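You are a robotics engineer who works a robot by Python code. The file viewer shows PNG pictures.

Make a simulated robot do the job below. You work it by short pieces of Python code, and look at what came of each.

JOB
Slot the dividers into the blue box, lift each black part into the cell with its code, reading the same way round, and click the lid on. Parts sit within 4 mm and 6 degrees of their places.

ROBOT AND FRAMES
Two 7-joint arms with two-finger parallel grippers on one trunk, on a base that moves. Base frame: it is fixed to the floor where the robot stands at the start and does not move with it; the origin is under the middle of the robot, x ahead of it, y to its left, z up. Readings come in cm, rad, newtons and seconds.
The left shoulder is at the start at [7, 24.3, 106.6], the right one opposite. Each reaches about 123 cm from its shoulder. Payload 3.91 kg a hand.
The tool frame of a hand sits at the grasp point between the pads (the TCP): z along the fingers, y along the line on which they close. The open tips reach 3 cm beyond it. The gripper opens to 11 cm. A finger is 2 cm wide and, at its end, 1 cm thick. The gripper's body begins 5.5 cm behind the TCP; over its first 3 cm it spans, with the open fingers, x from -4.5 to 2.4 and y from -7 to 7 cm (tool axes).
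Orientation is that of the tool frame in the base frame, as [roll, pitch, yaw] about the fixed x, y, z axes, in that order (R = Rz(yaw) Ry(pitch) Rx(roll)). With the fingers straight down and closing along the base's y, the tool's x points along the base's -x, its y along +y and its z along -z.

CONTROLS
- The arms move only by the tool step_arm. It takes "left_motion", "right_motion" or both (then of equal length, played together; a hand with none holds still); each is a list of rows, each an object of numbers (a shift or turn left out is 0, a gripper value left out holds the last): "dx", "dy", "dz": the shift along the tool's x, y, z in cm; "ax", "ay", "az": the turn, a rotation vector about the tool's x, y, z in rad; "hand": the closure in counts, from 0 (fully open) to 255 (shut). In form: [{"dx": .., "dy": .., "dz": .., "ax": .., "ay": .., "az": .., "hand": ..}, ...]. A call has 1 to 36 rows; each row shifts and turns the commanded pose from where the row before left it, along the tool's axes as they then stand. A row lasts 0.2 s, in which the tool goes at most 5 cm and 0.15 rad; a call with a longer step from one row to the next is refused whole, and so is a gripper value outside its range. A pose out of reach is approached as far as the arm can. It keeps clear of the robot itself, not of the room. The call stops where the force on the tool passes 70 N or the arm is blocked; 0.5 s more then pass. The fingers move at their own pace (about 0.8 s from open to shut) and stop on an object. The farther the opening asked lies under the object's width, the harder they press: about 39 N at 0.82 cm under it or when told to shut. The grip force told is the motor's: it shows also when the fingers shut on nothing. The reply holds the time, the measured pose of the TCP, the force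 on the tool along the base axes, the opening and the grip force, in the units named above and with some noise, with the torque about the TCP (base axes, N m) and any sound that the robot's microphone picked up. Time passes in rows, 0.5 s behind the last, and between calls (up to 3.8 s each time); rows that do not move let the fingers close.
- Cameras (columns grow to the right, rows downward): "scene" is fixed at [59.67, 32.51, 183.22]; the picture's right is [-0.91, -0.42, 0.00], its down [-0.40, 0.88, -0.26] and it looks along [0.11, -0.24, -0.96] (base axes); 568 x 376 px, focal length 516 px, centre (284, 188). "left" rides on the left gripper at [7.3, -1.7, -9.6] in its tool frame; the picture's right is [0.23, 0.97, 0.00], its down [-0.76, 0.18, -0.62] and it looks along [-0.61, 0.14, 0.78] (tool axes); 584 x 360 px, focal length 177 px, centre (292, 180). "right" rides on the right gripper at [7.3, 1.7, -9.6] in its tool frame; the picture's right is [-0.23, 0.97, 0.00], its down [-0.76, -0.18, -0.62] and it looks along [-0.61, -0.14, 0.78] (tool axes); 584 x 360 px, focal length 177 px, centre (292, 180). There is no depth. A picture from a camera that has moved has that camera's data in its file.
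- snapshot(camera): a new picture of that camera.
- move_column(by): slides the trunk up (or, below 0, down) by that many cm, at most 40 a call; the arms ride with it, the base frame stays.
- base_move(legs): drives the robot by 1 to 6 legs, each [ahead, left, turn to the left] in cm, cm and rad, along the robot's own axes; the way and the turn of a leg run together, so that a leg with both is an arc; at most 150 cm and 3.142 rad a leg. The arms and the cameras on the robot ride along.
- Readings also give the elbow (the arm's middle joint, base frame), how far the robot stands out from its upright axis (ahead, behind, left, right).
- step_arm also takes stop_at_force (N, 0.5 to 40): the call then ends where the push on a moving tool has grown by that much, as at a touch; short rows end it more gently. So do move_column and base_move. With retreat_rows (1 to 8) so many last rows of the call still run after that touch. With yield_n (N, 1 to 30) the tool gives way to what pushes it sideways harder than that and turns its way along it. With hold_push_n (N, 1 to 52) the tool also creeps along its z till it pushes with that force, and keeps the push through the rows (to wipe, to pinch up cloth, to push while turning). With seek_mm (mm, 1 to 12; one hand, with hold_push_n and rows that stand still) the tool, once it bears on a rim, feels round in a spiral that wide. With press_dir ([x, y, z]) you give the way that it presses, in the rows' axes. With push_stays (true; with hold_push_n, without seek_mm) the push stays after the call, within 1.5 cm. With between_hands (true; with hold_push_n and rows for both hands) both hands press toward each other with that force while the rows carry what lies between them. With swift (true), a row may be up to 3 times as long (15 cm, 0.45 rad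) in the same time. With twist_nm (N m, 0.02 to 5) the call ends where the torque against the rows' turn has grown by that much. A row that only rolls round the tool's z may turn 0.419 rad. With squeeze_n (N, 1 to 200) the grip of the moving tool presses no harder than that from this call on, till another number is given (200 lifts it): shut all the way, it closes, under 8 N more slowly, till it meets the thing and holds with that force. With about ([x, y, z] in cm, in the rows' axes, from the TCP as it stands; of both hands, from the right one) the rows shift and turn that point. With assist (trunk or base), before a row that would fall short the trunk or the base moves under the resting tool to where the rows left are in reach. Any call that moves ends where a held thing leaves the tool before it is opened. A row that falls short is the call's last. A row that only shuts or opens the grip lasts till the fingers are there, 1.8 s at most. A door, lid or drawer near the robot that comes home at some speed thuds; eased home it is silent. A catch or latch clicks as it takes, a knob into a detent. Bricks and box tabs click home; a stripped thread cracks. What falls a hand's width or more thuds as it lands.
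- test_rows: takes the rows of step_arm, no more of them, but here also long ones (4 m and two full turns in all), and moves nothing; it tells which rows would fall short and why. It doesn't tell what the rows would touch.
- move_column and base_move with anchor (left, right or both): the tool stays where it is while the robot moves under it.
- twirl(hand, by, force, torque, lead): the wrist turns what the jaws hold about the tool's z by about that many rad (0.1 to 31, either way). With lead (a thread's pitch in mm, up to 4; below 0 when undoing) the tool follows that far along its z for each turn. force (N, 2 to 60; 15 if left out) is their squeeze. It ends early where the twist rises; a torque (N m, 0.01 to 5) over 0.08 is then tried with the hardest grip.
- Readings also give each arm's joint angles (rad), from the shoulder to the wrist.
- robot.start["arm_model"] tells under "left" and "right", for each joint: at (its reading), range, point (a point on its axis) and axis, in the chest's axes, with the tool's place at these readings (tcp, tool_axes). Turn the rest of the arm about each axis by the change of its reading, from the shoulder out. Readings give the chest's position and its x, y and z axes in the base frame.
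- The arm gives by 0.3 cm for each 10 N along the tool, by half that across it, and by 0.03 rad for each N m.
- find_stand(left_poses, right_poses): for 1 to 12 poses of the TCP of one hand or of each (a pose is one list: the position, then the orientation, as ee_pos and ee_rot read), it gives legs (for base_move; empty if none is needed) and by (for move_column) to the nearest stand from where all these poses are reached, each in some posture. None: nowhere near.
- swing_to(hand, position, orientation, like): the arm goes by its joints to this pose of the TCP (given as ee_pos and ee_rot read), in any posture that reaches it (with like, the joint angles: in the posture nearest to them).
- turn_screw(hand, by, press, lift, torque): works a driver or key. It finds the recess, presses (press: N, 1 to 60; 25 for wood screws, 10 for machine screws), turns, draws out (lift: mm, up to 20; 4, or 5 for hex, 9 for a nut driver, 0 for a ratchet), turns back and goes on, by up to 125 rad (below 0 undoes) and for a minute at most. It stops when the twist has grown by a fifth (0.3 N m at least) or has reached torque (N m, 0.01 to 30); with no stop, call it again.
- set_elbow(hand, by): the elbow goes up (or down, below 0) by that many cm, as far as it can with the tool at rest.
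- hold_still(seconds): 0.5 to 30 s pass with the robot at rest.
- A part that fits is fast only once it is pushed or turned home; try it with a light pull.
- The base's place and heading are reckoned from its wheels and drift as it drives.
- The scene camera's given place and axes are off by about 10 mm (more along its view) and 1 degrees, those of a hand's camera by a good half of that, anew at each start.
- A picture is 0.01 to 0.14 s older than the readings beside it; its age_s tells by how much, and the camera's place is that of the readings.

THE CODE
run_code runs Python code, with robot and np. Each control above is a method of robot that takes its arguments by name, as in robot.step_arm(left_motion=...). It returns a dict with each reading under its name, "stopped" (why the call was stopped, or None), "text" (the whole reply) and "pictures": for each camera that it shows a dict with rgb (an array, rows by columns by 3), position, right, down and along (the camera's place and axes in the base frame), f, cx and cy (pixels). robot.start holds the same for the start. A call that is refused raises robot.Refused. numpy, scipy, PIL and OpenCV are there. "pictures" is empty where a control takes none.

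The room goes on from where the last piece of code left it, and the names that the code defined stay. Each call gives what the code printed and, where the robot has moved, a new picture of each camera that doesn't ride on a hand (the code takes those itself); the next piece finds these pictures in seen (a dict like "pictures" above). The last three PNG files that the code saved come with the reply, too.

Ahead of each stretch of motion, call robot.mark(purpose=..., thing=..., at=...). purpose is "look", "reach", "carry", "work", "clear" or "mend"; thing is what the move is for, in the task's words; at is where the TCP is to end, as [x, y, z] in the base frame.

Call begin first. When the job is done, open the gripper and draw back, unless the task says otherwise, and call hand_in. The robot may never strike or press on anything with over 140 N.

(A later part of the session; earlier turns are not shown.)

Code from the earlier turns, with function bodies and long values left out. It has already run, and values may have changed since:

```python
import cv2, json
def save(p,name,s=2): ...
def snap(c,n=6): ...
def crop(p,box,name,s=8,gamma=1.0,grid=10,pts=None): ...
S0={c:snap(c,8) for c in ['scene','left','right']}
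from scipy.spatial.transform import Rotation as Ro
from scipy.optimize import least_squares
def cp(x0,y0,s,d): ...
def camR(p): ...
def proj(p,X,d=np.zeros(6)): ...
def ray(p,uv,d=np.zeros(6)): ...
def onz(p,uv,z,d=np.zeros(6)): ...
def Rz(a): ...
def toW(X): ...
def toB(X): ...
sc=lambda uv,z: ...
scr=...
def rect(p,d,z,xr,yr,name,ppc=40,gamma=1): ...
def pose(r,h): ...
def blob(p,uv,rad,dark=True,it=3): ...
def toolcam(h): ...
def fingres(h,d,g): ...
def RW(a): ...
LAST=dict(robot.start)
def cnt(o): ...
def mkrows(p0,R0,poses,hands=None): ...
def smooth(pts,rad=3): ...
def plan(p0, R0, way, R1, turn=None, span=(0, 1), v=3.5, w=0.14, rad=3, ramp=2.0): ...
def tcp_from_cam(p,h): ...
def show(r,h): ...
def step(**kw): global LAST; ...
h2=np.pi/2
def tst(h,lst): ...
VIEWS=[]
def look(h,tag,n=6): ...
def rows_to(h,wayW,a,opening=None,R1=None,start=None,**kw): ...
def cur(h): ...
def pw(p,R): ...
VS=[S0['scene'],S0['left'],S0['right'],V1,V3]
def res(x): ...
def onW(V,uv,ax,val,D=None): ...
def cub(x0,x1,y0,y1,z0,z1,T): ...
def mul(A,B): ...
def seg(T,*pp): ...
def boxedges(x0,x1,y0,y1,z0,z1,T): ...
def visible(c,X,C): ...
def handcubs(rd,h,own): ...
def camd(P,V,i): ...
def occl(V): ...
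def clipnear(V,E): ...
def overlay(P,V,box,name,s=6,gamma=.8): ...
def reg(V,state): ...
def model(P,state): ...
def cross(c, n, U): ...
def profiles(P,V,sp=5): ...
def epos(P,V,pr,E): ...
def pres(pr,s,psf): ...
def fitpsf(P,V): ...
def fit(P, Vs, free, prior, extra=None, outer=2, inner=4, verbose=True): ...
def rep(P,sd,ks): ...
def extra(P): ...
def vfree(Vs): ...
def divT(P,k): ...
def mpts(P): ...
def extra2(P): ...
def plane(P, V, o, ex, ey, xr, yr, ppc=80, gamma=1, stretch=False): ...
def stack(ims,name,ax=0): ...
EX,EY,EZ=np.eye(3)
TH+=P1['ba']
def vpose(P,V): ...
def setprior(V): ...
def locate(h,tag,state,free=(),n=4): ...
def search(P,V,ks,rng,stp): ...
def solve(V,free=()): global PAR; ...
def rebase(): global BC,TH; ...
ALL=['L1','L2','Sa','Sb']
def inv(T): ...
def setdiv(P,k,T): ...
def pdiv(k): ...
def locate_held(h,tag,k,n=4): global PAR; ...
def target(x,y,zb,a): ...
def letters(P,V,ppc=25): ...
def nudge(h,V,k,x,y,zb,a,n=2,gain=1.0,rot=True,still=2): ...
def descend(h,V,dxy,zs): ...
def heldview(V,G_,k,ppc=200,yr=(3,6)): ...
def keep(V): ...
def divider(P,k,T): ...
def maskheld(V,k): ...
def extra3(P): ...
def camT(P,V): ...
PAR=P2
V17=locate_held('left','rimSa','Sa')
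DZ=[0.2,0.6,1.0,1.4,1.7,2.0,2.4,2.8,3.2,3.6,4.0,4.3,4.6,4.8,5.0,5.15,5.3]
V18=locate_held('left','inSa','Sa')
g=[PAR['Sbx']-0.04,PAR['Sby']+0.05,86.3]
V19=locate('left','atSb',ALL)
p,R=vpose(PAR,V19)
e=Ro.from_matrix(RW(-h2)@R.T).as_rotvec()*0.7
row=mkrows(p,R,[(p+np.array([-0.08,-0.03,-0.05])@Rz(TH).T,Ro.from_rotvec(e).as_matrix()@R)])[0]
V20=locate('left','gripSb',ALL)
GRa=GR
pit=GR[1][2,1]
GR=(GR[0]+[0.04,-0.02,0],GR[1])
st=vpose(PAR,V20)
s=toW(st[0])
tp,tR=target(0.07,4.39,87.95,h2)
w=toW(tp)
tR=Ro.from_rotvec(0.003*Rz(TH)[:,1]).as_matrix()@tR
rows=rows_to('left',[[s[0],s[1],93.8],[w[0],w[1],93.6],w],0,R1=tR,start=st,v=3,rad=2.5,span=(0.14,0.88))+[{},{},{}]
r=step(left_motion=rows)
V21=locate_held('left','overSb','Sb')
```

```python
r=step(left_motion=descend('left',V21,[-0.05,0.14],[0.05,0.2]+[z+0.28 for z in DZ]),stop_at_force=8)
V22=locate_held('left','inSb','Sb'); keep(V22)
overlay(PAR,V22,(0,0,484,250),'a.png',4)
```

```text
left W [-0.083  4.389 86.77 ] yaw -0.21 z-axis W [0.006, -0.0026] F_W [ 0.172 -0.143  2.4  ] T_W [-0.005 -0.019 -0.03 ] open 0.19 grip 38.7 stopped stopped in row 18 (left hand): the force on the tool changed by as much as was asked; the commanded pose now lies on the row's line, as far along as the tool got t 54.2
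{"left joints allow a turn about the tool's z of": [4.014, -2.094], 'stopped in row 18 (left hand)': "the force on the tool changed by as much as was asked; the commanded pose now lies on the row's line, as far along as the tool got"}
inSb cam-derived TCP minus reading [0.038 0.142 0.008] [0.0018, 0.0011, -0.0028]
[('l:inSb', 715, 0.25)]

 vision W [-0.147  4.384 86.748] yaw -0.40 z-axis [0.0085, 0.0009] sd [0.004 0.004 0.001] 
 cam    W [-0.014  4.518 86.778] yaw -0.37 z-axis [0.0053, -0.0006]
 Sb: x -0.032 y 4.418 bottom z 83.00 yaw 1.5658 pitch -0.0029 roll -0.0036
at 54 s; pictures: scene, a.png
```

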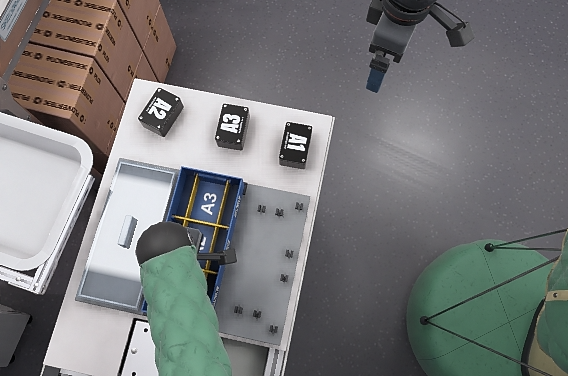

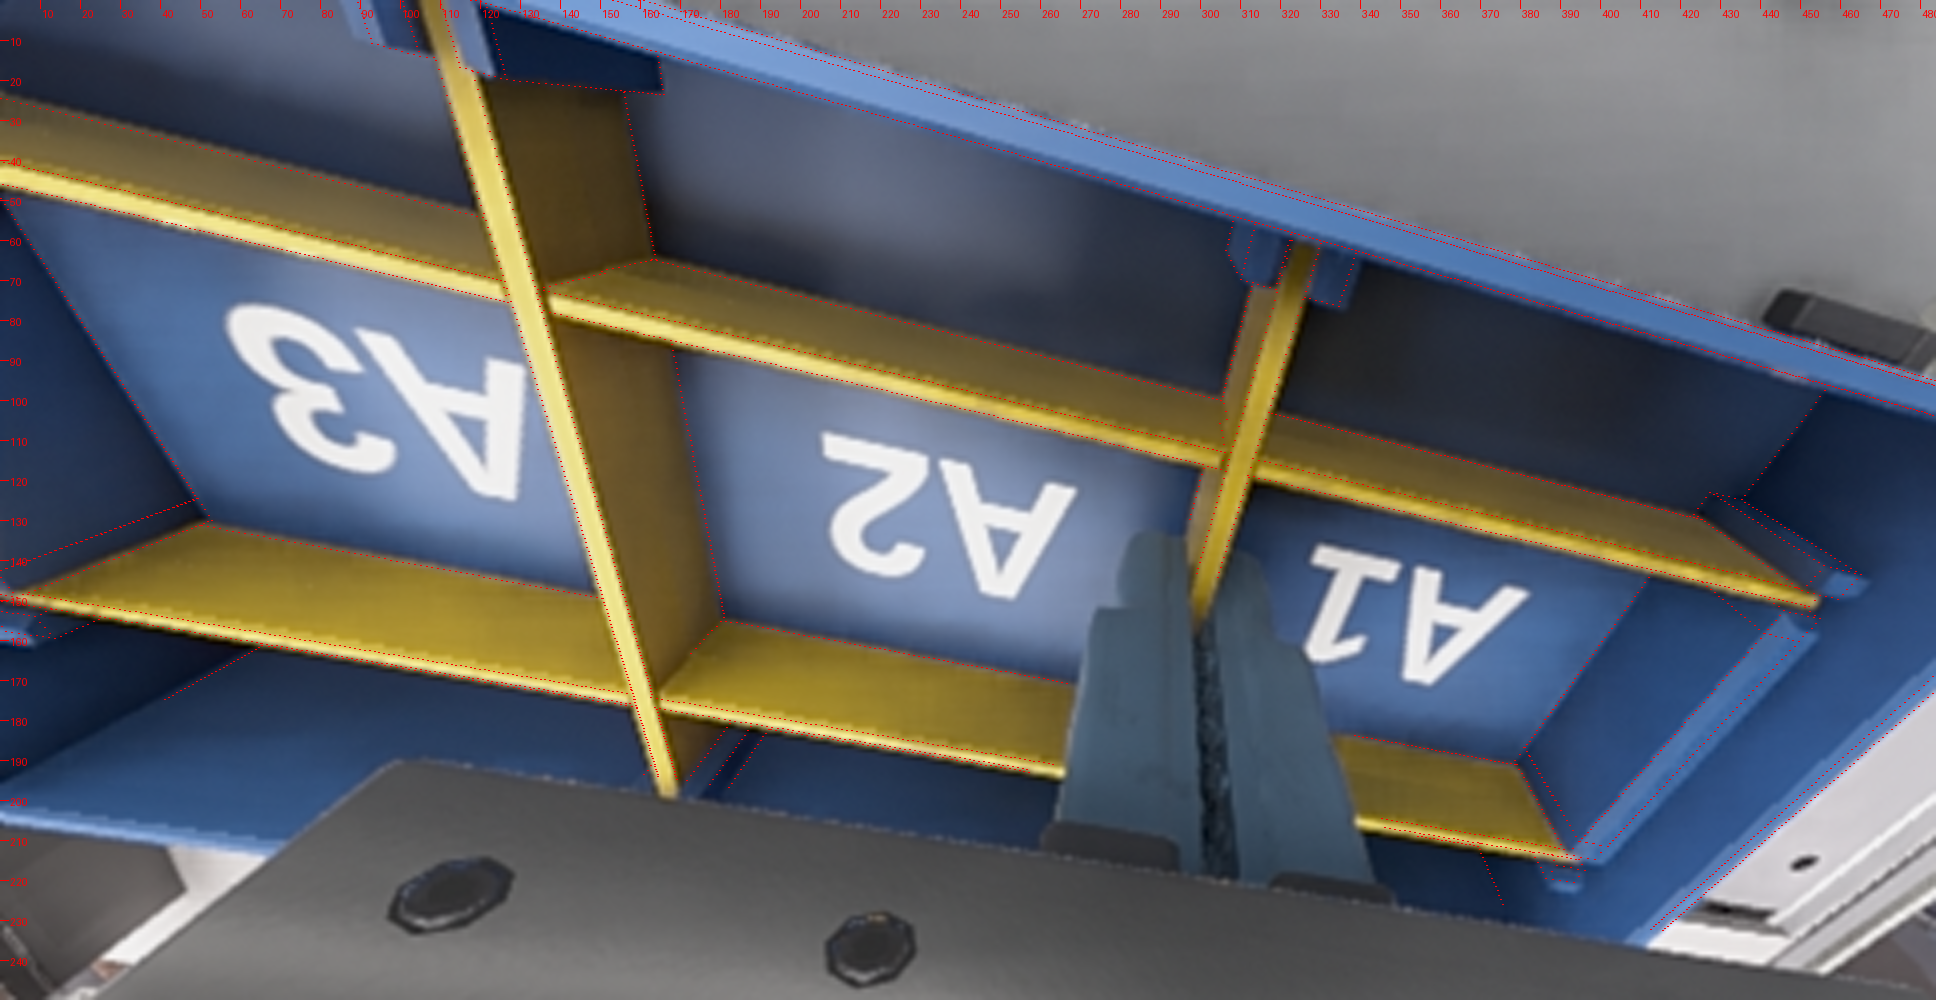

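```python
PAR.update(Sbx=0.,Sby=4.40,Sba=h2,Sbt=0.,Sbr=0.,Sbz=0.36)
def tri(obs):
    A=np.zeros((3,3));b=np.zeros(3)
    for V,uv in obs:
        c,v=ray(V,uv,camd(PAR,V,0)); M=np.eye(3)-np.outer(v,v); A+=M;b+=M@c
    return toW(np.linalg.solve(A,b))
def onP(V,uv,z): return toW(onz(V,uv,z,camd(PAR,V,0)))
for k in scr:
    obs=[(V,blob(V,V['obs'][k],2.6,dark=False) if V['cam']=='scene' and 0 else V['obs'][k]) for V in VS[:3] if k in V['obs']]
    if len(obs)>1: print(k,tri(obs))
PARTS={}
for n in('A1','A2','A3'):
    q=np.array([onP(S0['scene'],scr[n+c],85.68) for c in 'abcd']); v=q[3]-q[0]+q[2]-q[1]
    PARTS[n]=(q.mean(0),np.arctan2(-v[0],v[1])); print(n,q.mean(0),np.degrees(PARTS[n][1]),np.linalg.norm(v)/2,np.linalg.norm(q[0]-q[1]+q[3]-q[2])/2)
def tst2(h,legs):
    p,R=pose(LAST,h); p0,R0=p,R; ps=[]
    for w,a,n in legs:
        q,S=toB(w),RW(a); e=Ro.from_matrix(S@R.T).as_rotvec()
        ps+=[(p+(q-p)*t,Ro.from_rotvec(e*t).as_matrix()@R) for t in np.arange(1,n+1)/n]; p,R=q,S
    print(h,robot.test_rows(**{h+'_motion':mkrows(p0,R0,ps)})['text'])
for wp in([-6,28,99],[0,28,98],[-10,27,100]):
    tst2('left',[([0,4.4,93],0,1),(wp,-h2,6),([14,0,94],-h2,8),([14,0,86.5],-h2,2),([14,0,93],-h2,2),([0,0,93],-h2,3),([0,0,90],-h2,1),([-10,20,105],-h2,4)])
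print(LAST['left_joint angles'])
C23=look('scene','parts',8); reg(C23,ALL)
stack([plane(PAR,C23,PARTS[n][0],-Rz(PARTS[n][1])[:,1],Rz(PARTS[n][1])[:,0],(-6,6),(-4,4),45,.7) for n in PARTS],'a.png',1)
save(V19,'b.png',2); save(V21,'c.png',2)
```

```text
A2b [ 11.14  -28.301  85.77 ]
A3a [  1.12  -28.903  85.709]
A3b [ -3.177 -28.988  85.794]
A3c [ -3.297 -22.053  85.739]
A1a [-12.325 -27.599  85.736]
A1b [-16.64  -27.671  85.756]
A1c [-16.76  -20.671  85.79 ]
A1d [-12.466 -20.641  85.723]
A1 [-14.538 -24.149  85.68 ] 1.185463856685285 6.966845221370148 4.336153411726127
A2 [ 14.142 -25.589  85.68 ] -16.269802260913526 6.9522509904432646 4.2074158277243905
A3 [ -1.089 -25.479  85.68 ] 1.141175994078422 6.973733602212164 4.219756777142583
left left hand would fall short: row 15, 16, 17, 18, 19 (row 15: joint 1, 2 at its end (1 is at the shoulder); short by 1.7 cm and 0.0 rad; another posture of the arm reaches the last pose; with assist the robot looks for a place from which the rows are in reach)
left left hand would fall short: row 15, 16, 17, 18, 19 (row 15: joint 1, 2 at its end (1 is at the shoulder); short by 1.7 cm and 0.0 rad; another posture of the arm reaches the last pose; with assist the robot looks for a place from which the rows are in reach)
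left left hand would fall short: row 15, 16, 17, 18, 19 (row 15: joint 1, 2 at its end (1 is at the shoulder); short by 1.7 cm and 0.0 rad; another posture of the arm reaches the last pose; with assist the robot looks for a place from which the rows are in reach)
[-0.96, 2.477, 0.677, 1.738, 2.004, -1.052, 0.97]
at 54 s; pictures: scene, a.png, b.png, c.png
```

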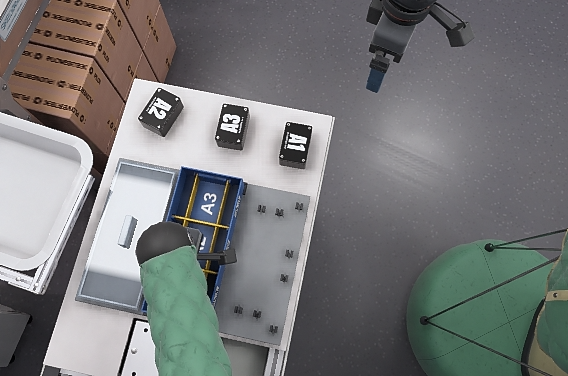

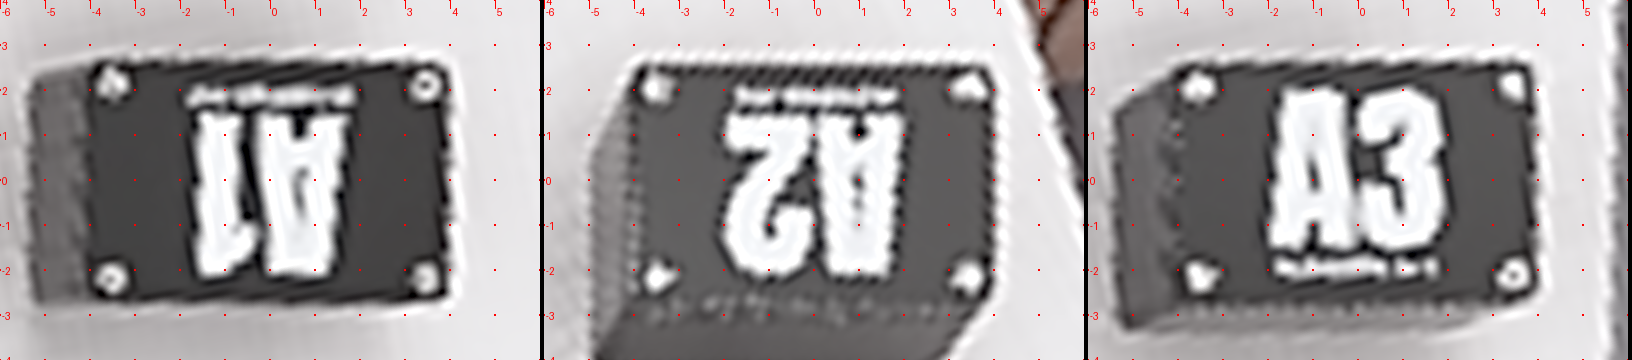

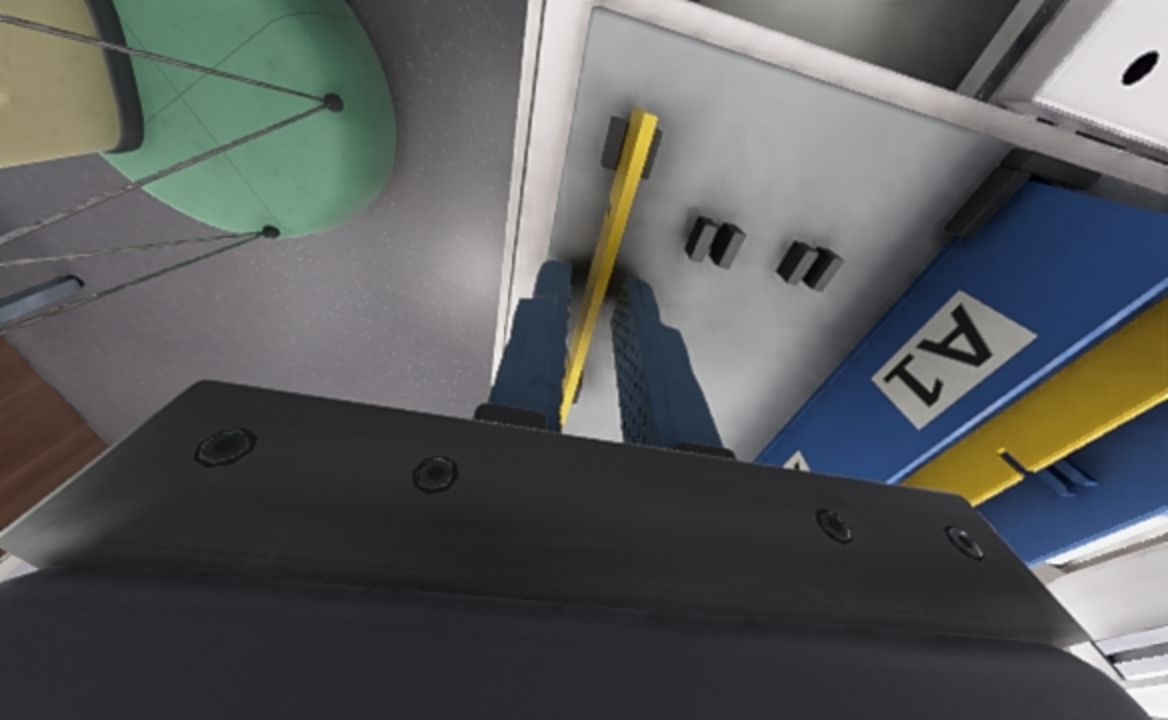

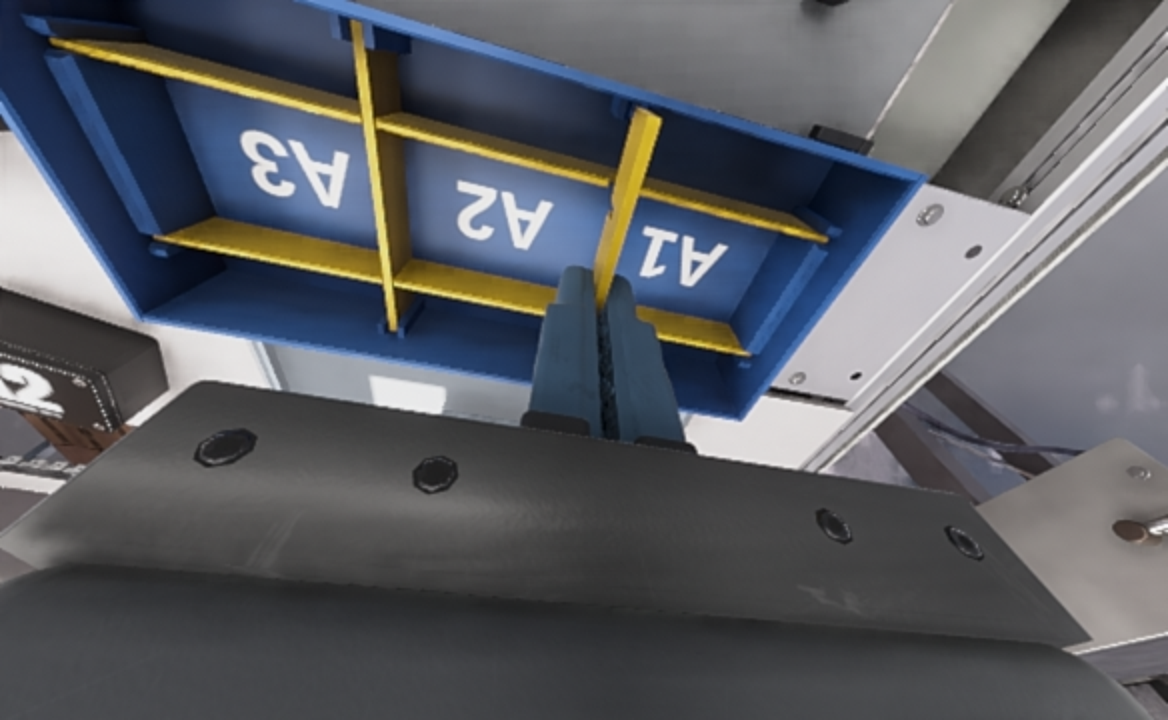

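```python
st=vpose(PAR,V22); s=toW(st[0]); WAIT=[-8,27,100]
robot.mark(purpose='clear',thing='second short divider',at=toB(WAIT).tolist())
rows=[dict(hand=cnt(3.2))]+rows_to('left',[[s[0],s[1],95],WAIT],-h2,start=st,v=4,rad=4,span=(0.1,1))
print(robot.test_rows(left_motion=rows)['text'])
r=step(left_motion=rows)
c,a=PARTS['A1']
robot.mark(purpose='reach',thing='black part A1',at=toB([c[0],c[1],87.8]).tolist())
rows=rows_to('right',[[c[0],c[1],99],[c[0],c[1],92]],-h2+a,opening=7.2,v=4,rad=5,span=(0,0.95))+[{},{}]
print(robot.test_rows(right_motion=rows)['text'])
r=step(right_motion=rows)
R1=locate('right','aboveA1',ALL); keep(R1); overlay(PAR,R1,(0,0,584,260),'a.png',3)
V23=locate('left','wait',ALL); keep(V23); overlay(PAR,V23,(0,0,584,260),'b.png',3)
```

```text
every row is in reach
left W [ -7.999  27.102 100.19 ] yaw -89.89 z-axis W [-0.0086, -0.004] F_W [-0.458 -0.201 -0.2  ] T_W [0.007 0.029 0.03 ] open 3.21 grip 0.1 stopped None t 58.8
{"left joints allow a turn about the tool's z of": [2.269, -4.014]}
every row is in reach
right W [-14.577 -24.278  92.13 ] yaw -88.51 z-axis W [-0.0026, -0.0011] F_W [-0.912  0.932  0.3  ] T_W [0. 0. 0.] open 7.22 grip 0.0 stopped None t 62.4
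{'left_mean force': [0.04, 0.09, -0.03], 'right_mean force': [0.05, 0.13, -0.09], "right joints allow a turn about the tool's z of": [3.491, -2.443]}
aboveA1 cam-derived TCP minus reading [-0.085  0.056  0.222] [-0.0001, 0.0003, -0.0008]
code17:18: RuntimeWarning: Mean of empty slice.
  e=f(A)*nx*nx+2*f(B)*nx*ny+f(Cc)*ny*ny; c.append(np.log(1+np.maximum(e,0)/0.01).mean())
numpy/_core/_methods.py:144: RuntimeWarning: invalid value encountered in scalar divide
  ret = ret.dtype.type(ret / rcount)
Traceback (most recent call last):
  File "code16", line 29, in locate
    V=look(h,tag,n); reg(V,state); solve(V,free); return V
                                   ~~~~~^^^^^^^^
  File "code17", line 28, in solve
    PAR,sd=fit(PAR,[V],ks+list(free),pr,outer=3); rep(PAR,sd,free)
           ~~~^^^^^^^^^^^^^^^^^^^^^^^^^^^^^^^^^^
  File "code13", line 71, in fit
    prs=[profiles(P,V) for V in Vs]; sts=set(V['state'] for V in Vs)
         ~~~~~~~~^^^^^
  File "code13", line 28, in profiles
    X=np.array([ray(V,q,d)[1] for q in c+s*n])*dist[:,None]+cc; good&=visible(cc,X,OC)
      ~~~~~~~~~~~~~~~~~~~~~~~~~~~~~~~~~~~~~~~~~~~~~~~~~~~~~^~~
ValueError: operands could not be broadcast together with shapes (0,0) (3,)
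at 62 s; pictures: scene
```

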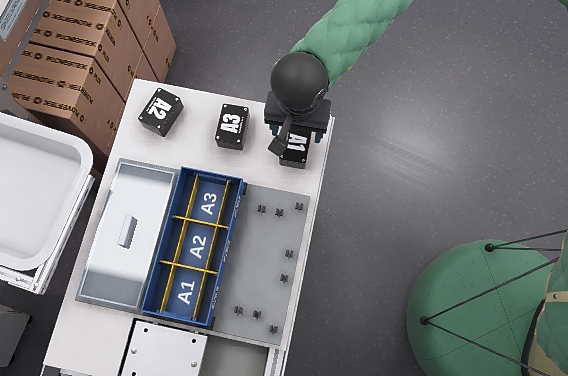

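```python
R1=VIEWS[-1]
def byread(V):
    e=setprior(V)
    for k,x in zip(vfree([V]),e): PAR[k]=x
byread(R1); keep(R1)
def screws(c,a,z=None): return np.array([np.r_[c[:2],c[2] if z is None else z]+Rz(a)@[sx*2.14,sy*3.48,0] for sx,sy in((1,-1),(-1,-1),(-1,1),(1,1))])
pts=np.concatenate([proj(R1,toB(screws(*PARTS[n],85.75)),camd(PAR,R1,0)) for n in PARTS])
crop(R1,(180,0,584,250),'a.png',4,0.7,pts=pts)
V23=locate('left','wait',ALL); keep(V23); overlay(PAR,V23,(180,90,484,260),'b.png',6)
```

```text
wait cam-derived TCP minus reading [ 0.006 -0.068 -0.055] [0.0003, -0.0006, 0.0011]
[('l:wait', 20, 0.17)]

 vision W [ -7.987  27.096 100.151] yaw -89.85 z-axis [-0.008, -0.0039] sd [0.027 0.031 0.059] 
 cam    W [ -8.048  27.043 100.125] yaw -89.83 z-axis [-0.0079, -0.0038]
at 62 s; pictures: a.png, b.png
```

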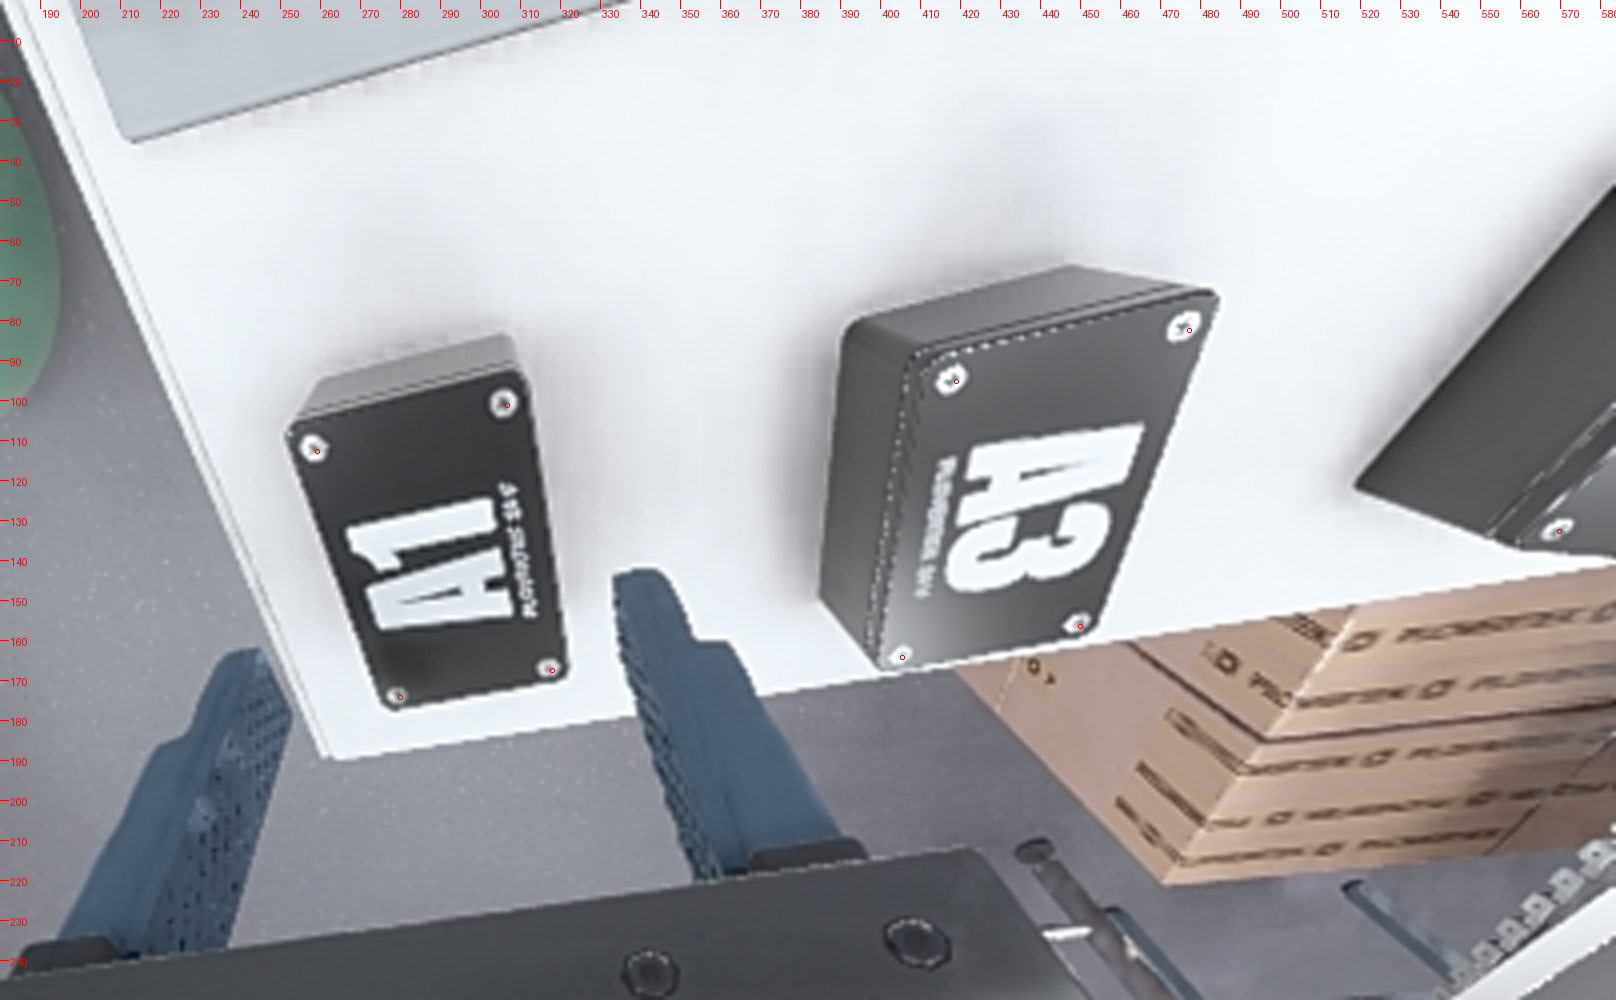

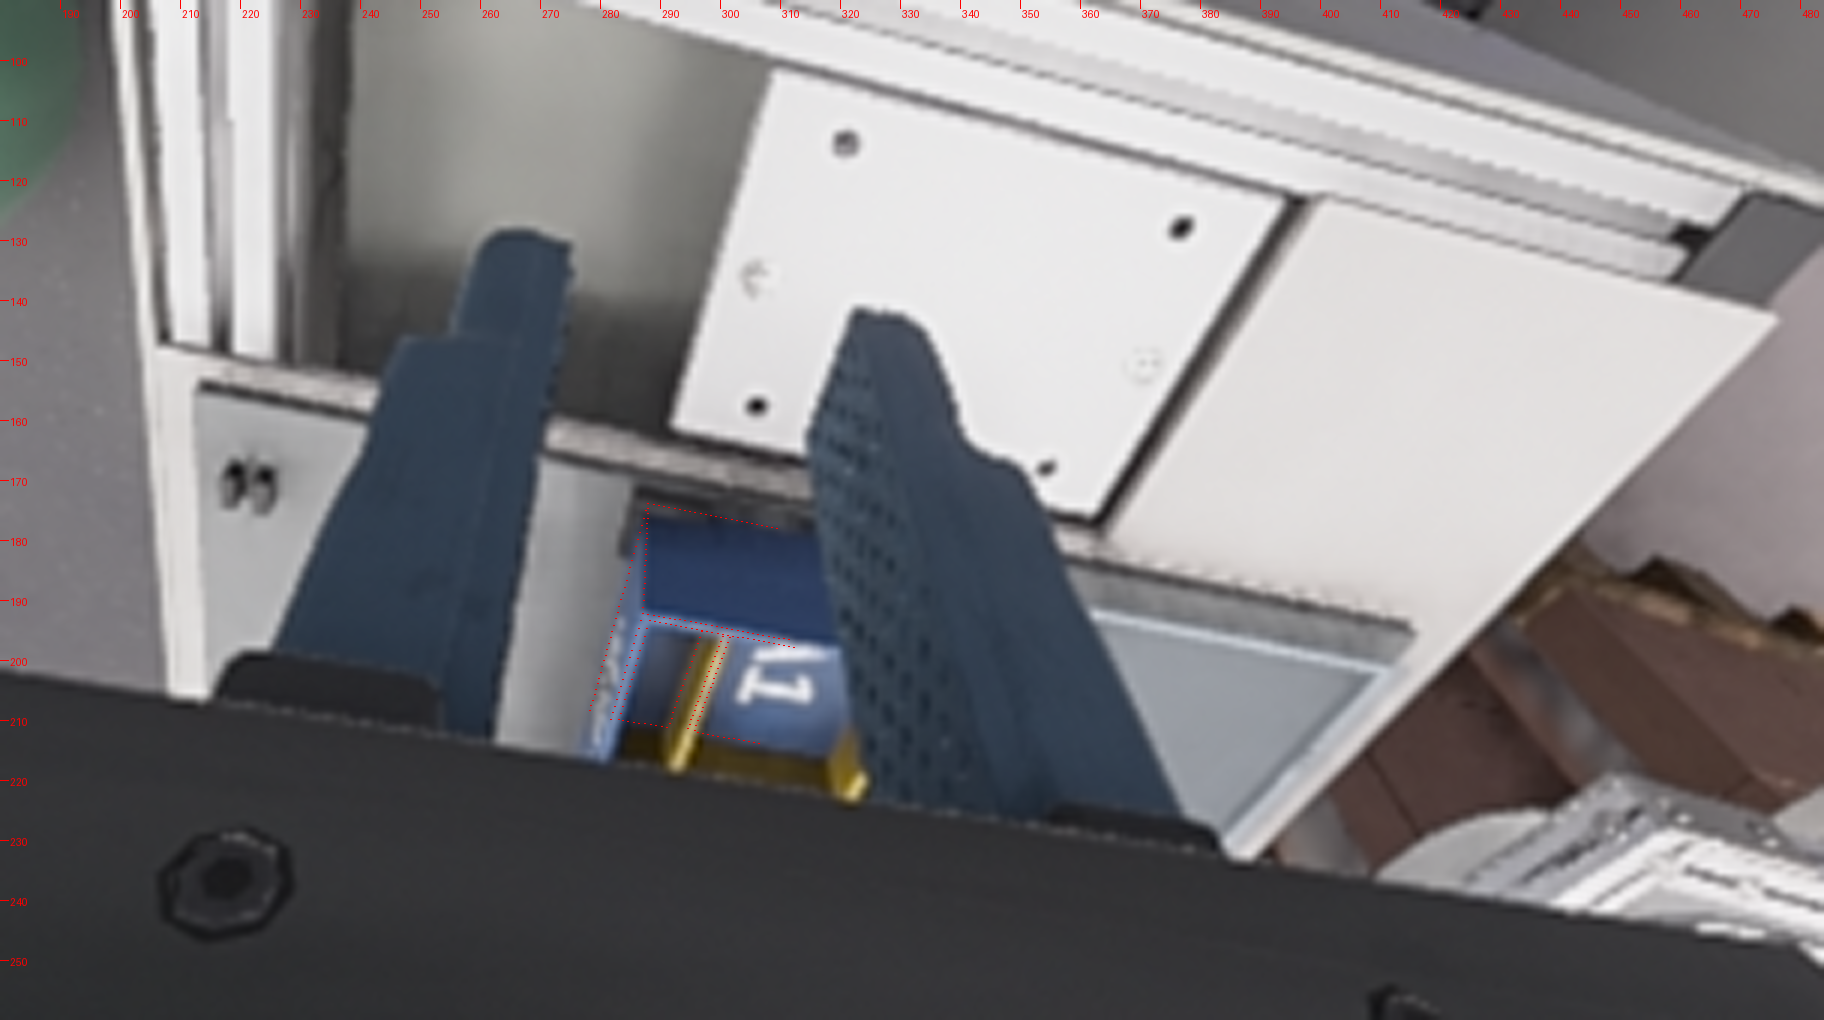

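```python
so=cp(180,0,4,dict(A1c=(313,448),A1d=(503,403),A1a=(548,668),A1b=(396,695),A3c=(951,379),A3d=(1183,327),A3a=(1076,623),A3b=(898,655),A2c=(1557,529)))
for k,uv in so.items(): print(k,tri([(R1,uv)]+[(V,V['obs'][k]) for V in VS[:3] if k in V['obs']]),onP(R1,uv,85.75))
PR={}
for n in('A1','A3'):
    q=np.array([onP(R1,so[n+c],85.75) for c in 'abcd']); v=q[3]-q[0]+q[2]-q[1]
    PR[n]=(q.mean(0),np.arctan2(-v[0],v[1])); print(n,q.mean(0),np.degrees(PR[n][1]),np.linalg.norm(v)/2,np.linalg.norm(q[0]-q[1]+q[3]-q[2])/2)
print(pw(*vpose(PAR,R1)))
c,a=PR['A3']; M=Rz(a); c1,a1=PR['A1']
stack([plane(PAR,R1,c1-[0,0,.03],Rz(a1)[:,1],Rz(a1)[:,0],(-5,5),(-3.5,3.5),80,.7),plane(PAR,R1,np.r_[c[:2],0]-2.7*M[:,0],M[:,1],EZ,(-5,5),(81,87),80,.7)],'a.png',1)
```

```text
A1c [-16.775 -20.648  85.81 ] [-16.821 -20.626  85.75 ]
A1d [-12.496 -20.61   85.746] [-12.558 -20.55   85.75 ]
A1a [-12.357 -27.571  85.74 ] [-12.436 -27.486  85.75 ]
A1b [-16.661 -27.637  85.76 ] [-16.709 -27.554  85.75 ]
A3c [ -3.326 -22.023  85.727] [ -3.412 -21.963  85.75 ]
A3d [  0.966 -21.934  85.608] [  0.842 -21.873  85.75 ]
A3a [  1.118 -28.9    85.676] [  0.979 -28.772  85.75 ]
A3b [ -3.192 -28.983  85.759] [ -3.285 -28.906  85.75 ]
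A2c [ 12.725 -25.481  84.507] [ 10.999 -28.238  85.75 ]
A1 [-14.631 -24.054  85.75 ] 0.9648701996346848 6.932885864218086 4.269037683348135
A3 [ -1.219 -25.378  85.75 ] 1.090287294669902 6.922410166252747 4.26022181546655
W [-14.612 -24.241  92.241] yaw -88.54 z-axis [-0.0027, -0.0011]
at 62 s; pictures: a.png
```

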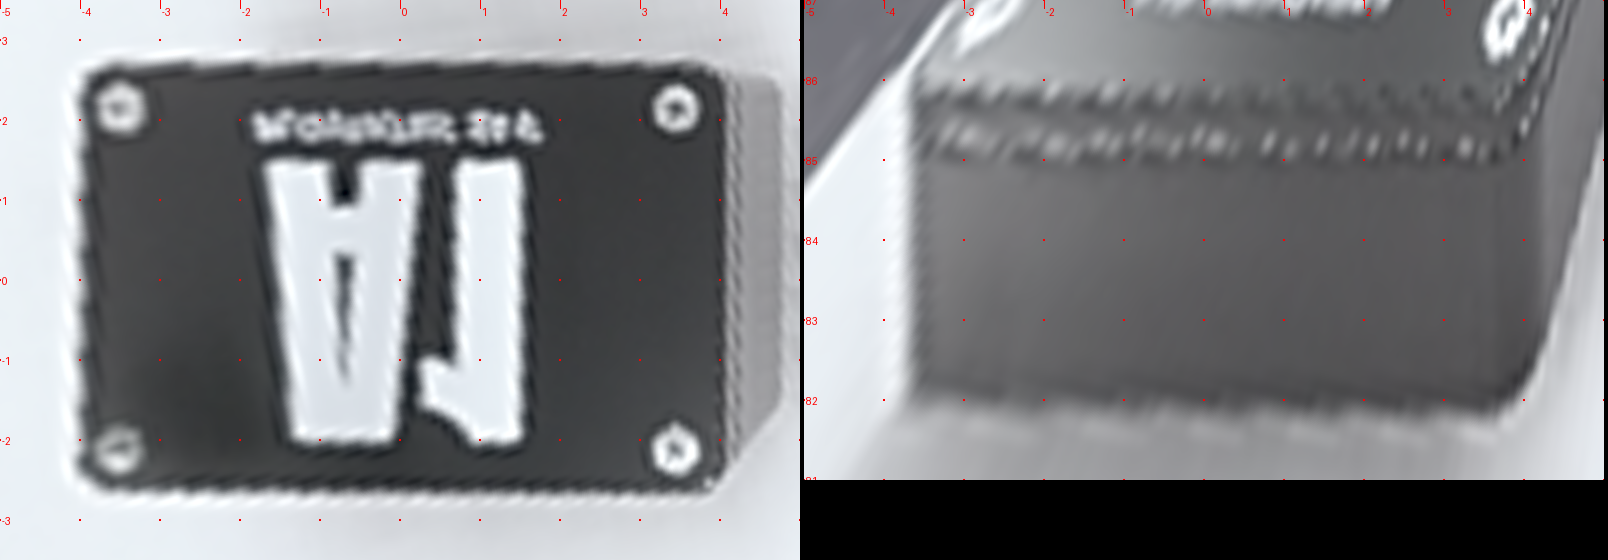

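```python
def partpose(V,c,a,z=85.75):
    # screws of a part in a hand picture -> its centre, yaw and height (from their known spacing)
    d=camd(PAR,V,0); uv=proj(V,toB(screws(c,a,z)),d); cc,ax=ray(V,(V['cx'],V['cy']),d)
    rad=0.40*V['f']/((toB(screws(c,a,z))-cc)@ax); ok=visible(cc,toB(screws(c,a,z)),[(q[0],q[1]-0.1,q[2]) for q in occl(V)])
    ob=np.array([blob(V,u,max(r_,3),dark=False,it=4) for u,r_ in zip(uv,rad)])
    f=lambda x: np.r_[((proj(V,toB(screws(x[:3],x[3])),d)-ob)[ok]/0.3).ravel(),(x[2]-z)/0.1]
    s=least_squares(f,np.r_[c[:2],z,a]); print(' part',s.x[:3],'yaw %.2f'%np.degrees(s.x[3]),'screws',ok.sum(),'cost %.1f'%s.cost); V['scr']=ob[ok]
    return s.x[:3],s.x[3]
c,a=partpose(R1,*PR['A1'])
r=step(right_motion=rows_to('right',[[c[0],c[1],c[2]+2.0]],-h2+a,start=vpose(PAR,R1),v=2)+[{},dict(hand=255)])
R2=look('right','gripA1'); reg(R2,ALL); byread(R2); print(pw(*vpose(PAR,R2)))
c,a=partpose(R2,c,a); crop(R2,(180,0,450,250),'a.png',5,0.7,pts=R2['scr'])
GR=mul(inv(vpose(PAR,R2)),(toB(c),Rz(TH+a+np.pi))); print(GR)
```

```text
part [-14.622 -24.06   85.805] yaw 0.95 screws 4 cost 3.8
right W [-14.722 -24.018  87.79 ] yaw -89.49 z-axis W [-0.0006, -0.004] F_W [-0.295 -1.266  1.   ] T_W [ 0.015 -0.024 -0.03 ] open 5.38 grip 38.9 stopped None t 64.7
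{'left_mean force': [-0.07, -0.19, 0.02], 'right_mean force': [0.03, 0.04, 0.74], "right joints allow a turn about the tool's z of": [3.491, -2.443]}
gripA1 cam-derived TCP minus reading [ 0.046 -0.035  0.072] [0.0024, 0.0005, -0.0014]
W [-14.703 -24.041  87.827] yaw -89.53 z-axis [-0.0005, -0.0028]
 part [-14.721 -24.021  86.105] yaw 0.64 screws 4 cost 103.5
(array([ 0.024, -0.017,  1.722]), array([[-0.003, -1.   , -0.003],
       [-1.   ,  0.003, -0.001],
       [ 0.001,  0.003, -1.   ]]))
at 65 s; pictures: scene, a.png
```

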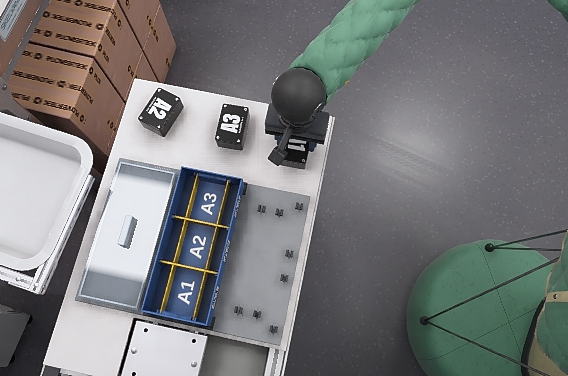

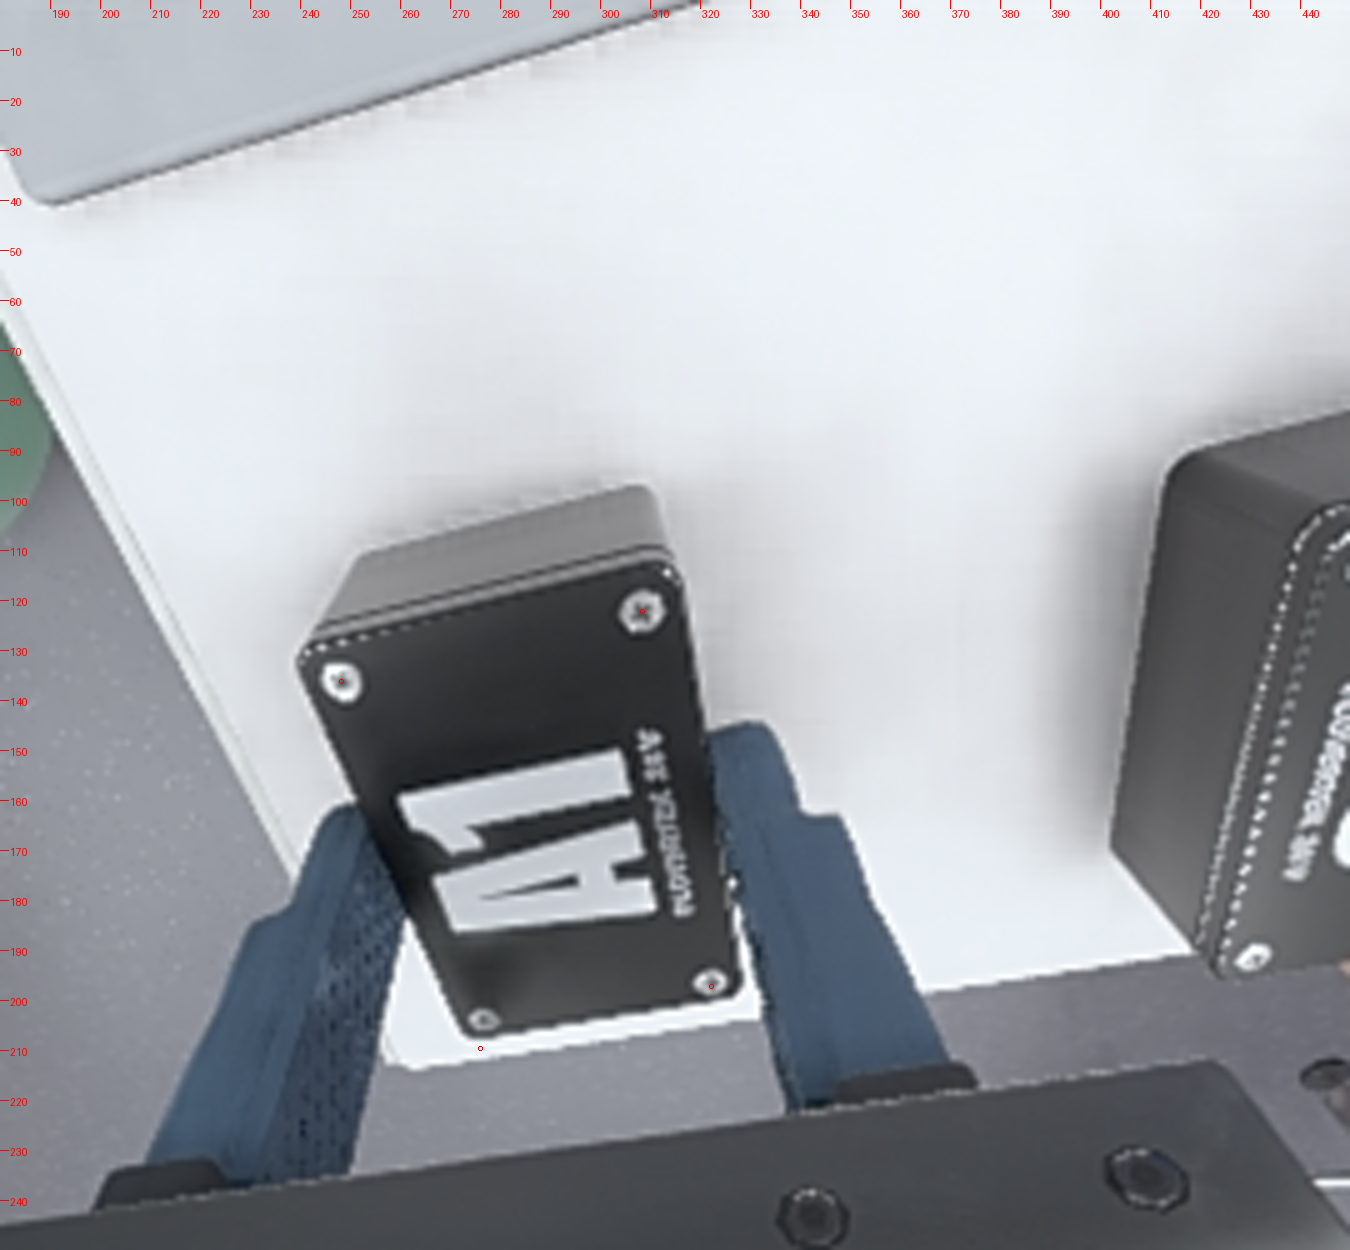

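```python
def partpose(V,c,a,z=85.75,ppc=25):
    from scipy.ndimage import binary_fill_holes
    d=camd(PAR,V,0); cc,ax=ray(V,(V['cx'],V['cy']),d); ob=[]
    g=np.arange(-.8,.801,1/ppc); X,Y=np.meshgrid(g,g); t=np.arange(-.44,.441,1/ppc); rr=np.hypot(*np.meshgrid(t,t))
    I=V['rgb'].mean(2).astype(np.float32)
    for q in screws(c,a,z):
        W=q+np.stack([X,Y,0*X],-1); uv=(proj(V,toB(W),d)-.5).astype(np.float32); A=cv2.remap(I,uv[...,0],uv[...,1],cv2.INTER_CUBIC)
        k1=((rr<.28)&(rr>.08)).astype(np.float32);k2=((rr>.32)&(rr<.44)).astype(np.float32)
        S=cv2.filter2D(A,-1,k1/k1.sum()-k2/k2.sum()); S[np.hypot(X,Y)>.45]=-999; i=np.unravel_index(S.argmax(),S.shape); ob.append(uv[i]+.5)
    ob=np.array(ob); ok=visible(cc,toB(screws(c,a,z)),[(q[0],q[1]-0.1,q[2]) for q in occl(V)])
    f=lambda x: np.r_[((proj(V,toB(screws(x[:3],x[3])),d)-ob)[ok]/0.3).ravel(),(x[2]-z)/0.1]
    s=least_squares(f,np.r_[c[:2],z,a]); print(' part',s.x[:3],'yaw %.2f'%np.degrees(s.x[3]),'screws',ok.sum(),'cost %.1f'%s.cost); V['scr']=ob[ok]; V['cost']=s.cost
    return s.x[:3],s.x[3]
c,a=partpose(R2,np.array([-14.7,-24.06,0]),0.01)
GR=mul(inv(vpose(PAR,R2)),(toB(c),Rz(TH+a+np.pi))); print(GR)
assert R2['cost']<12
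PH=3.78
st=vpose(PAR,R2); s=toW(st[0])
tp,tR=target(0,8.82,87.2+PH,0); w=toW(tp); print(pw(tp,tR))
rows=rows_to('right',[[s[0],s[1],96.3],[w[0],w[1],96.3],w],0,R1=tR,start=st,turn=-np.pi,v=3.5,rad=3,span=(0.07,0.93))+[{},{}]
tx=robot.test_rows(right_motion=rows)['text']; print(len(rows),tx)
if tx.startswith('every'):
    robot.mark(purpose='carry',thing='black part A1',at=target(0,8.82,82.98+PH,0)[0].tolist())
    r=step(right_motion=rows)
    R3=look('right','overA1'); reg(R3,ALL); byread(R3); overlay(PAR,R3,(100,0,500,250),'a.png',4)
```

```text
part [-14.757 -24.138  85.707] yaw 0.81 screws 4 cost 1.0
(array([-0.091, -0.053,  2.12 ]), array([[-0.006, -1.   , -0.003],
       [-1.   ,  0.006, -0.001],
       [ 0.001,  0.003, -1.   ]]))
W [-0.055  8.723 93.1  ] yaw 89.66 z-axis [0.0006, 0.0028]
29 every row is in reach
right W [-0.078  8.68  93.22 ] yaw 89.74 z-axis W [0.0016, 0.006] F_W [-0.532 -0.081 -0.5  ] T_W [-0.017 -0.027  0.   ] open 5.38 grip 38.8 stopped None t 70.9
{'left_mean force': [-0.02, 0.02, 0.26], 'right_mean force': [-0.01, 0.34, -0.69], "right joints allow a turn about the tool's z of": [0.524, -5.585]}
overA1 cam-derived TCP minus reading [-0.146  0.287 -0.014] [-0.0002, -0.0003, 0.0032]
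at 71 s; pictures: scene, a.png
```

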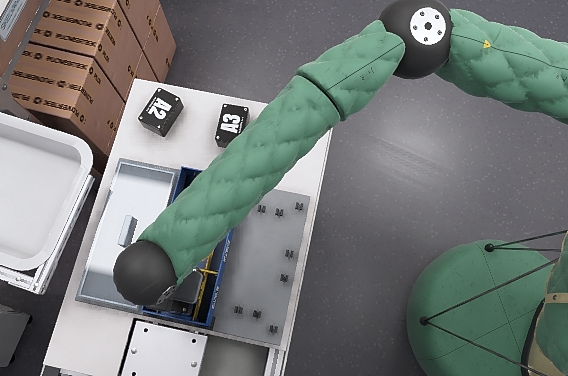

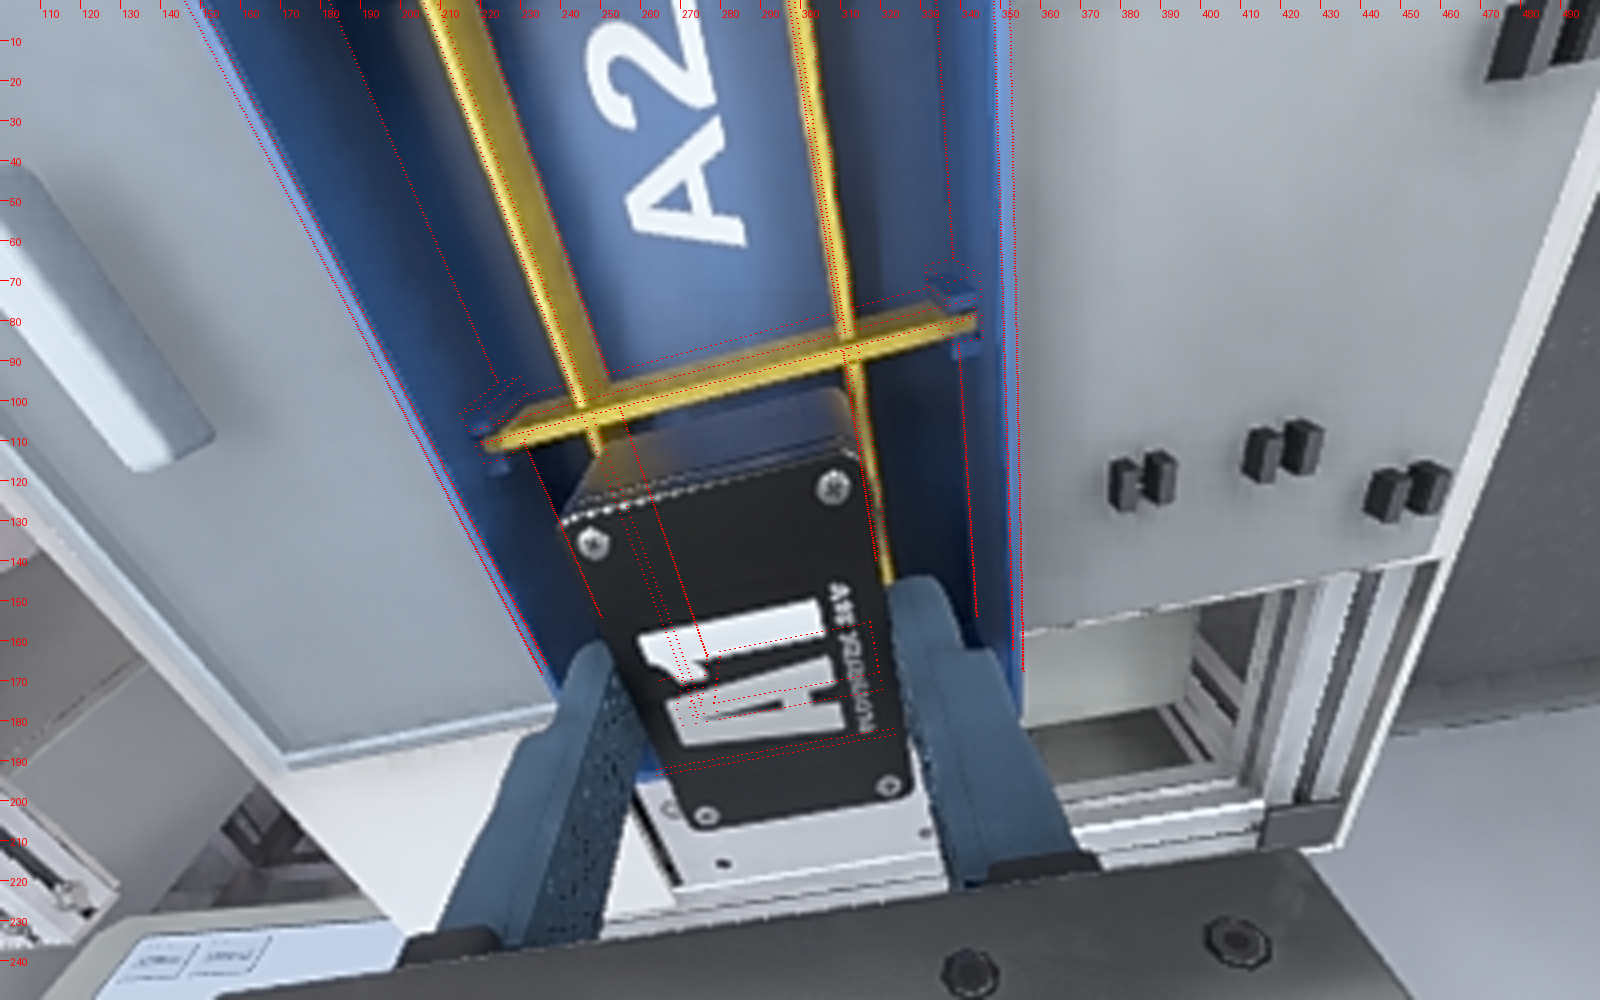

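```python
_occl0=occl
def partcub(T,m=0.15): return cub(-2.7-m,2.7+m,-4.03-m,4.03+m,-PH,m,T)
PLACED=[]
def occl(V): return _occl0(V)+V.get('occ',[])
def locate_part(tag,V=None):
    if V is None: V=look('right',tag); reg(V,ALL); byread(V)
    V['occ']=[partcub(mul(vpose(PAR,V),GR),0.3)]+[partcub(T) for T in PLACED]
    solve(V); T=mul(vpose(PAR,V),GR); M=Rz(-TH)@T[1]
    V['bot']=toW(T[0]-PH*T[1][:,2]); V['yaw']=np.arctan2(M[1,0],M[0,0])
    print(' held part top',toW(T[0]),'bottom',V['bot'],'yaw %.2f'%np.degrees(V['yaw']),'tilt',M[:2,2])
    o=V.pop('occ'); partpose(V,toW(T[0]),V['yaw'],T[0][2]); V['occ']=o
    return V
R3=locate_part('overA1',R3); overlay(PAR,R3,(180,0,400,220),'a.png',6)
```

```text
[('r:overA1', 293, 0.16)]

 vision W [-0.132  8.552 93.217] yaw 89.83 z-axis [0.0015, 0.0063] sd [0.012 0.011 0.008] 
 cam    W [-0.155  8.993 93.206] yaw 89.93 z-axis [0.0019, 0.0058]
 held part top [-0.075  8.656 91.098] bottom [-0.072  8.669 87.318] yaw 0.17 tilt [-0.001 -0.003]
 part [-0.088  8.623 91.107] yaw 0.08 screws 4 cost 1.7
at 71 s; pictures: a.png
```

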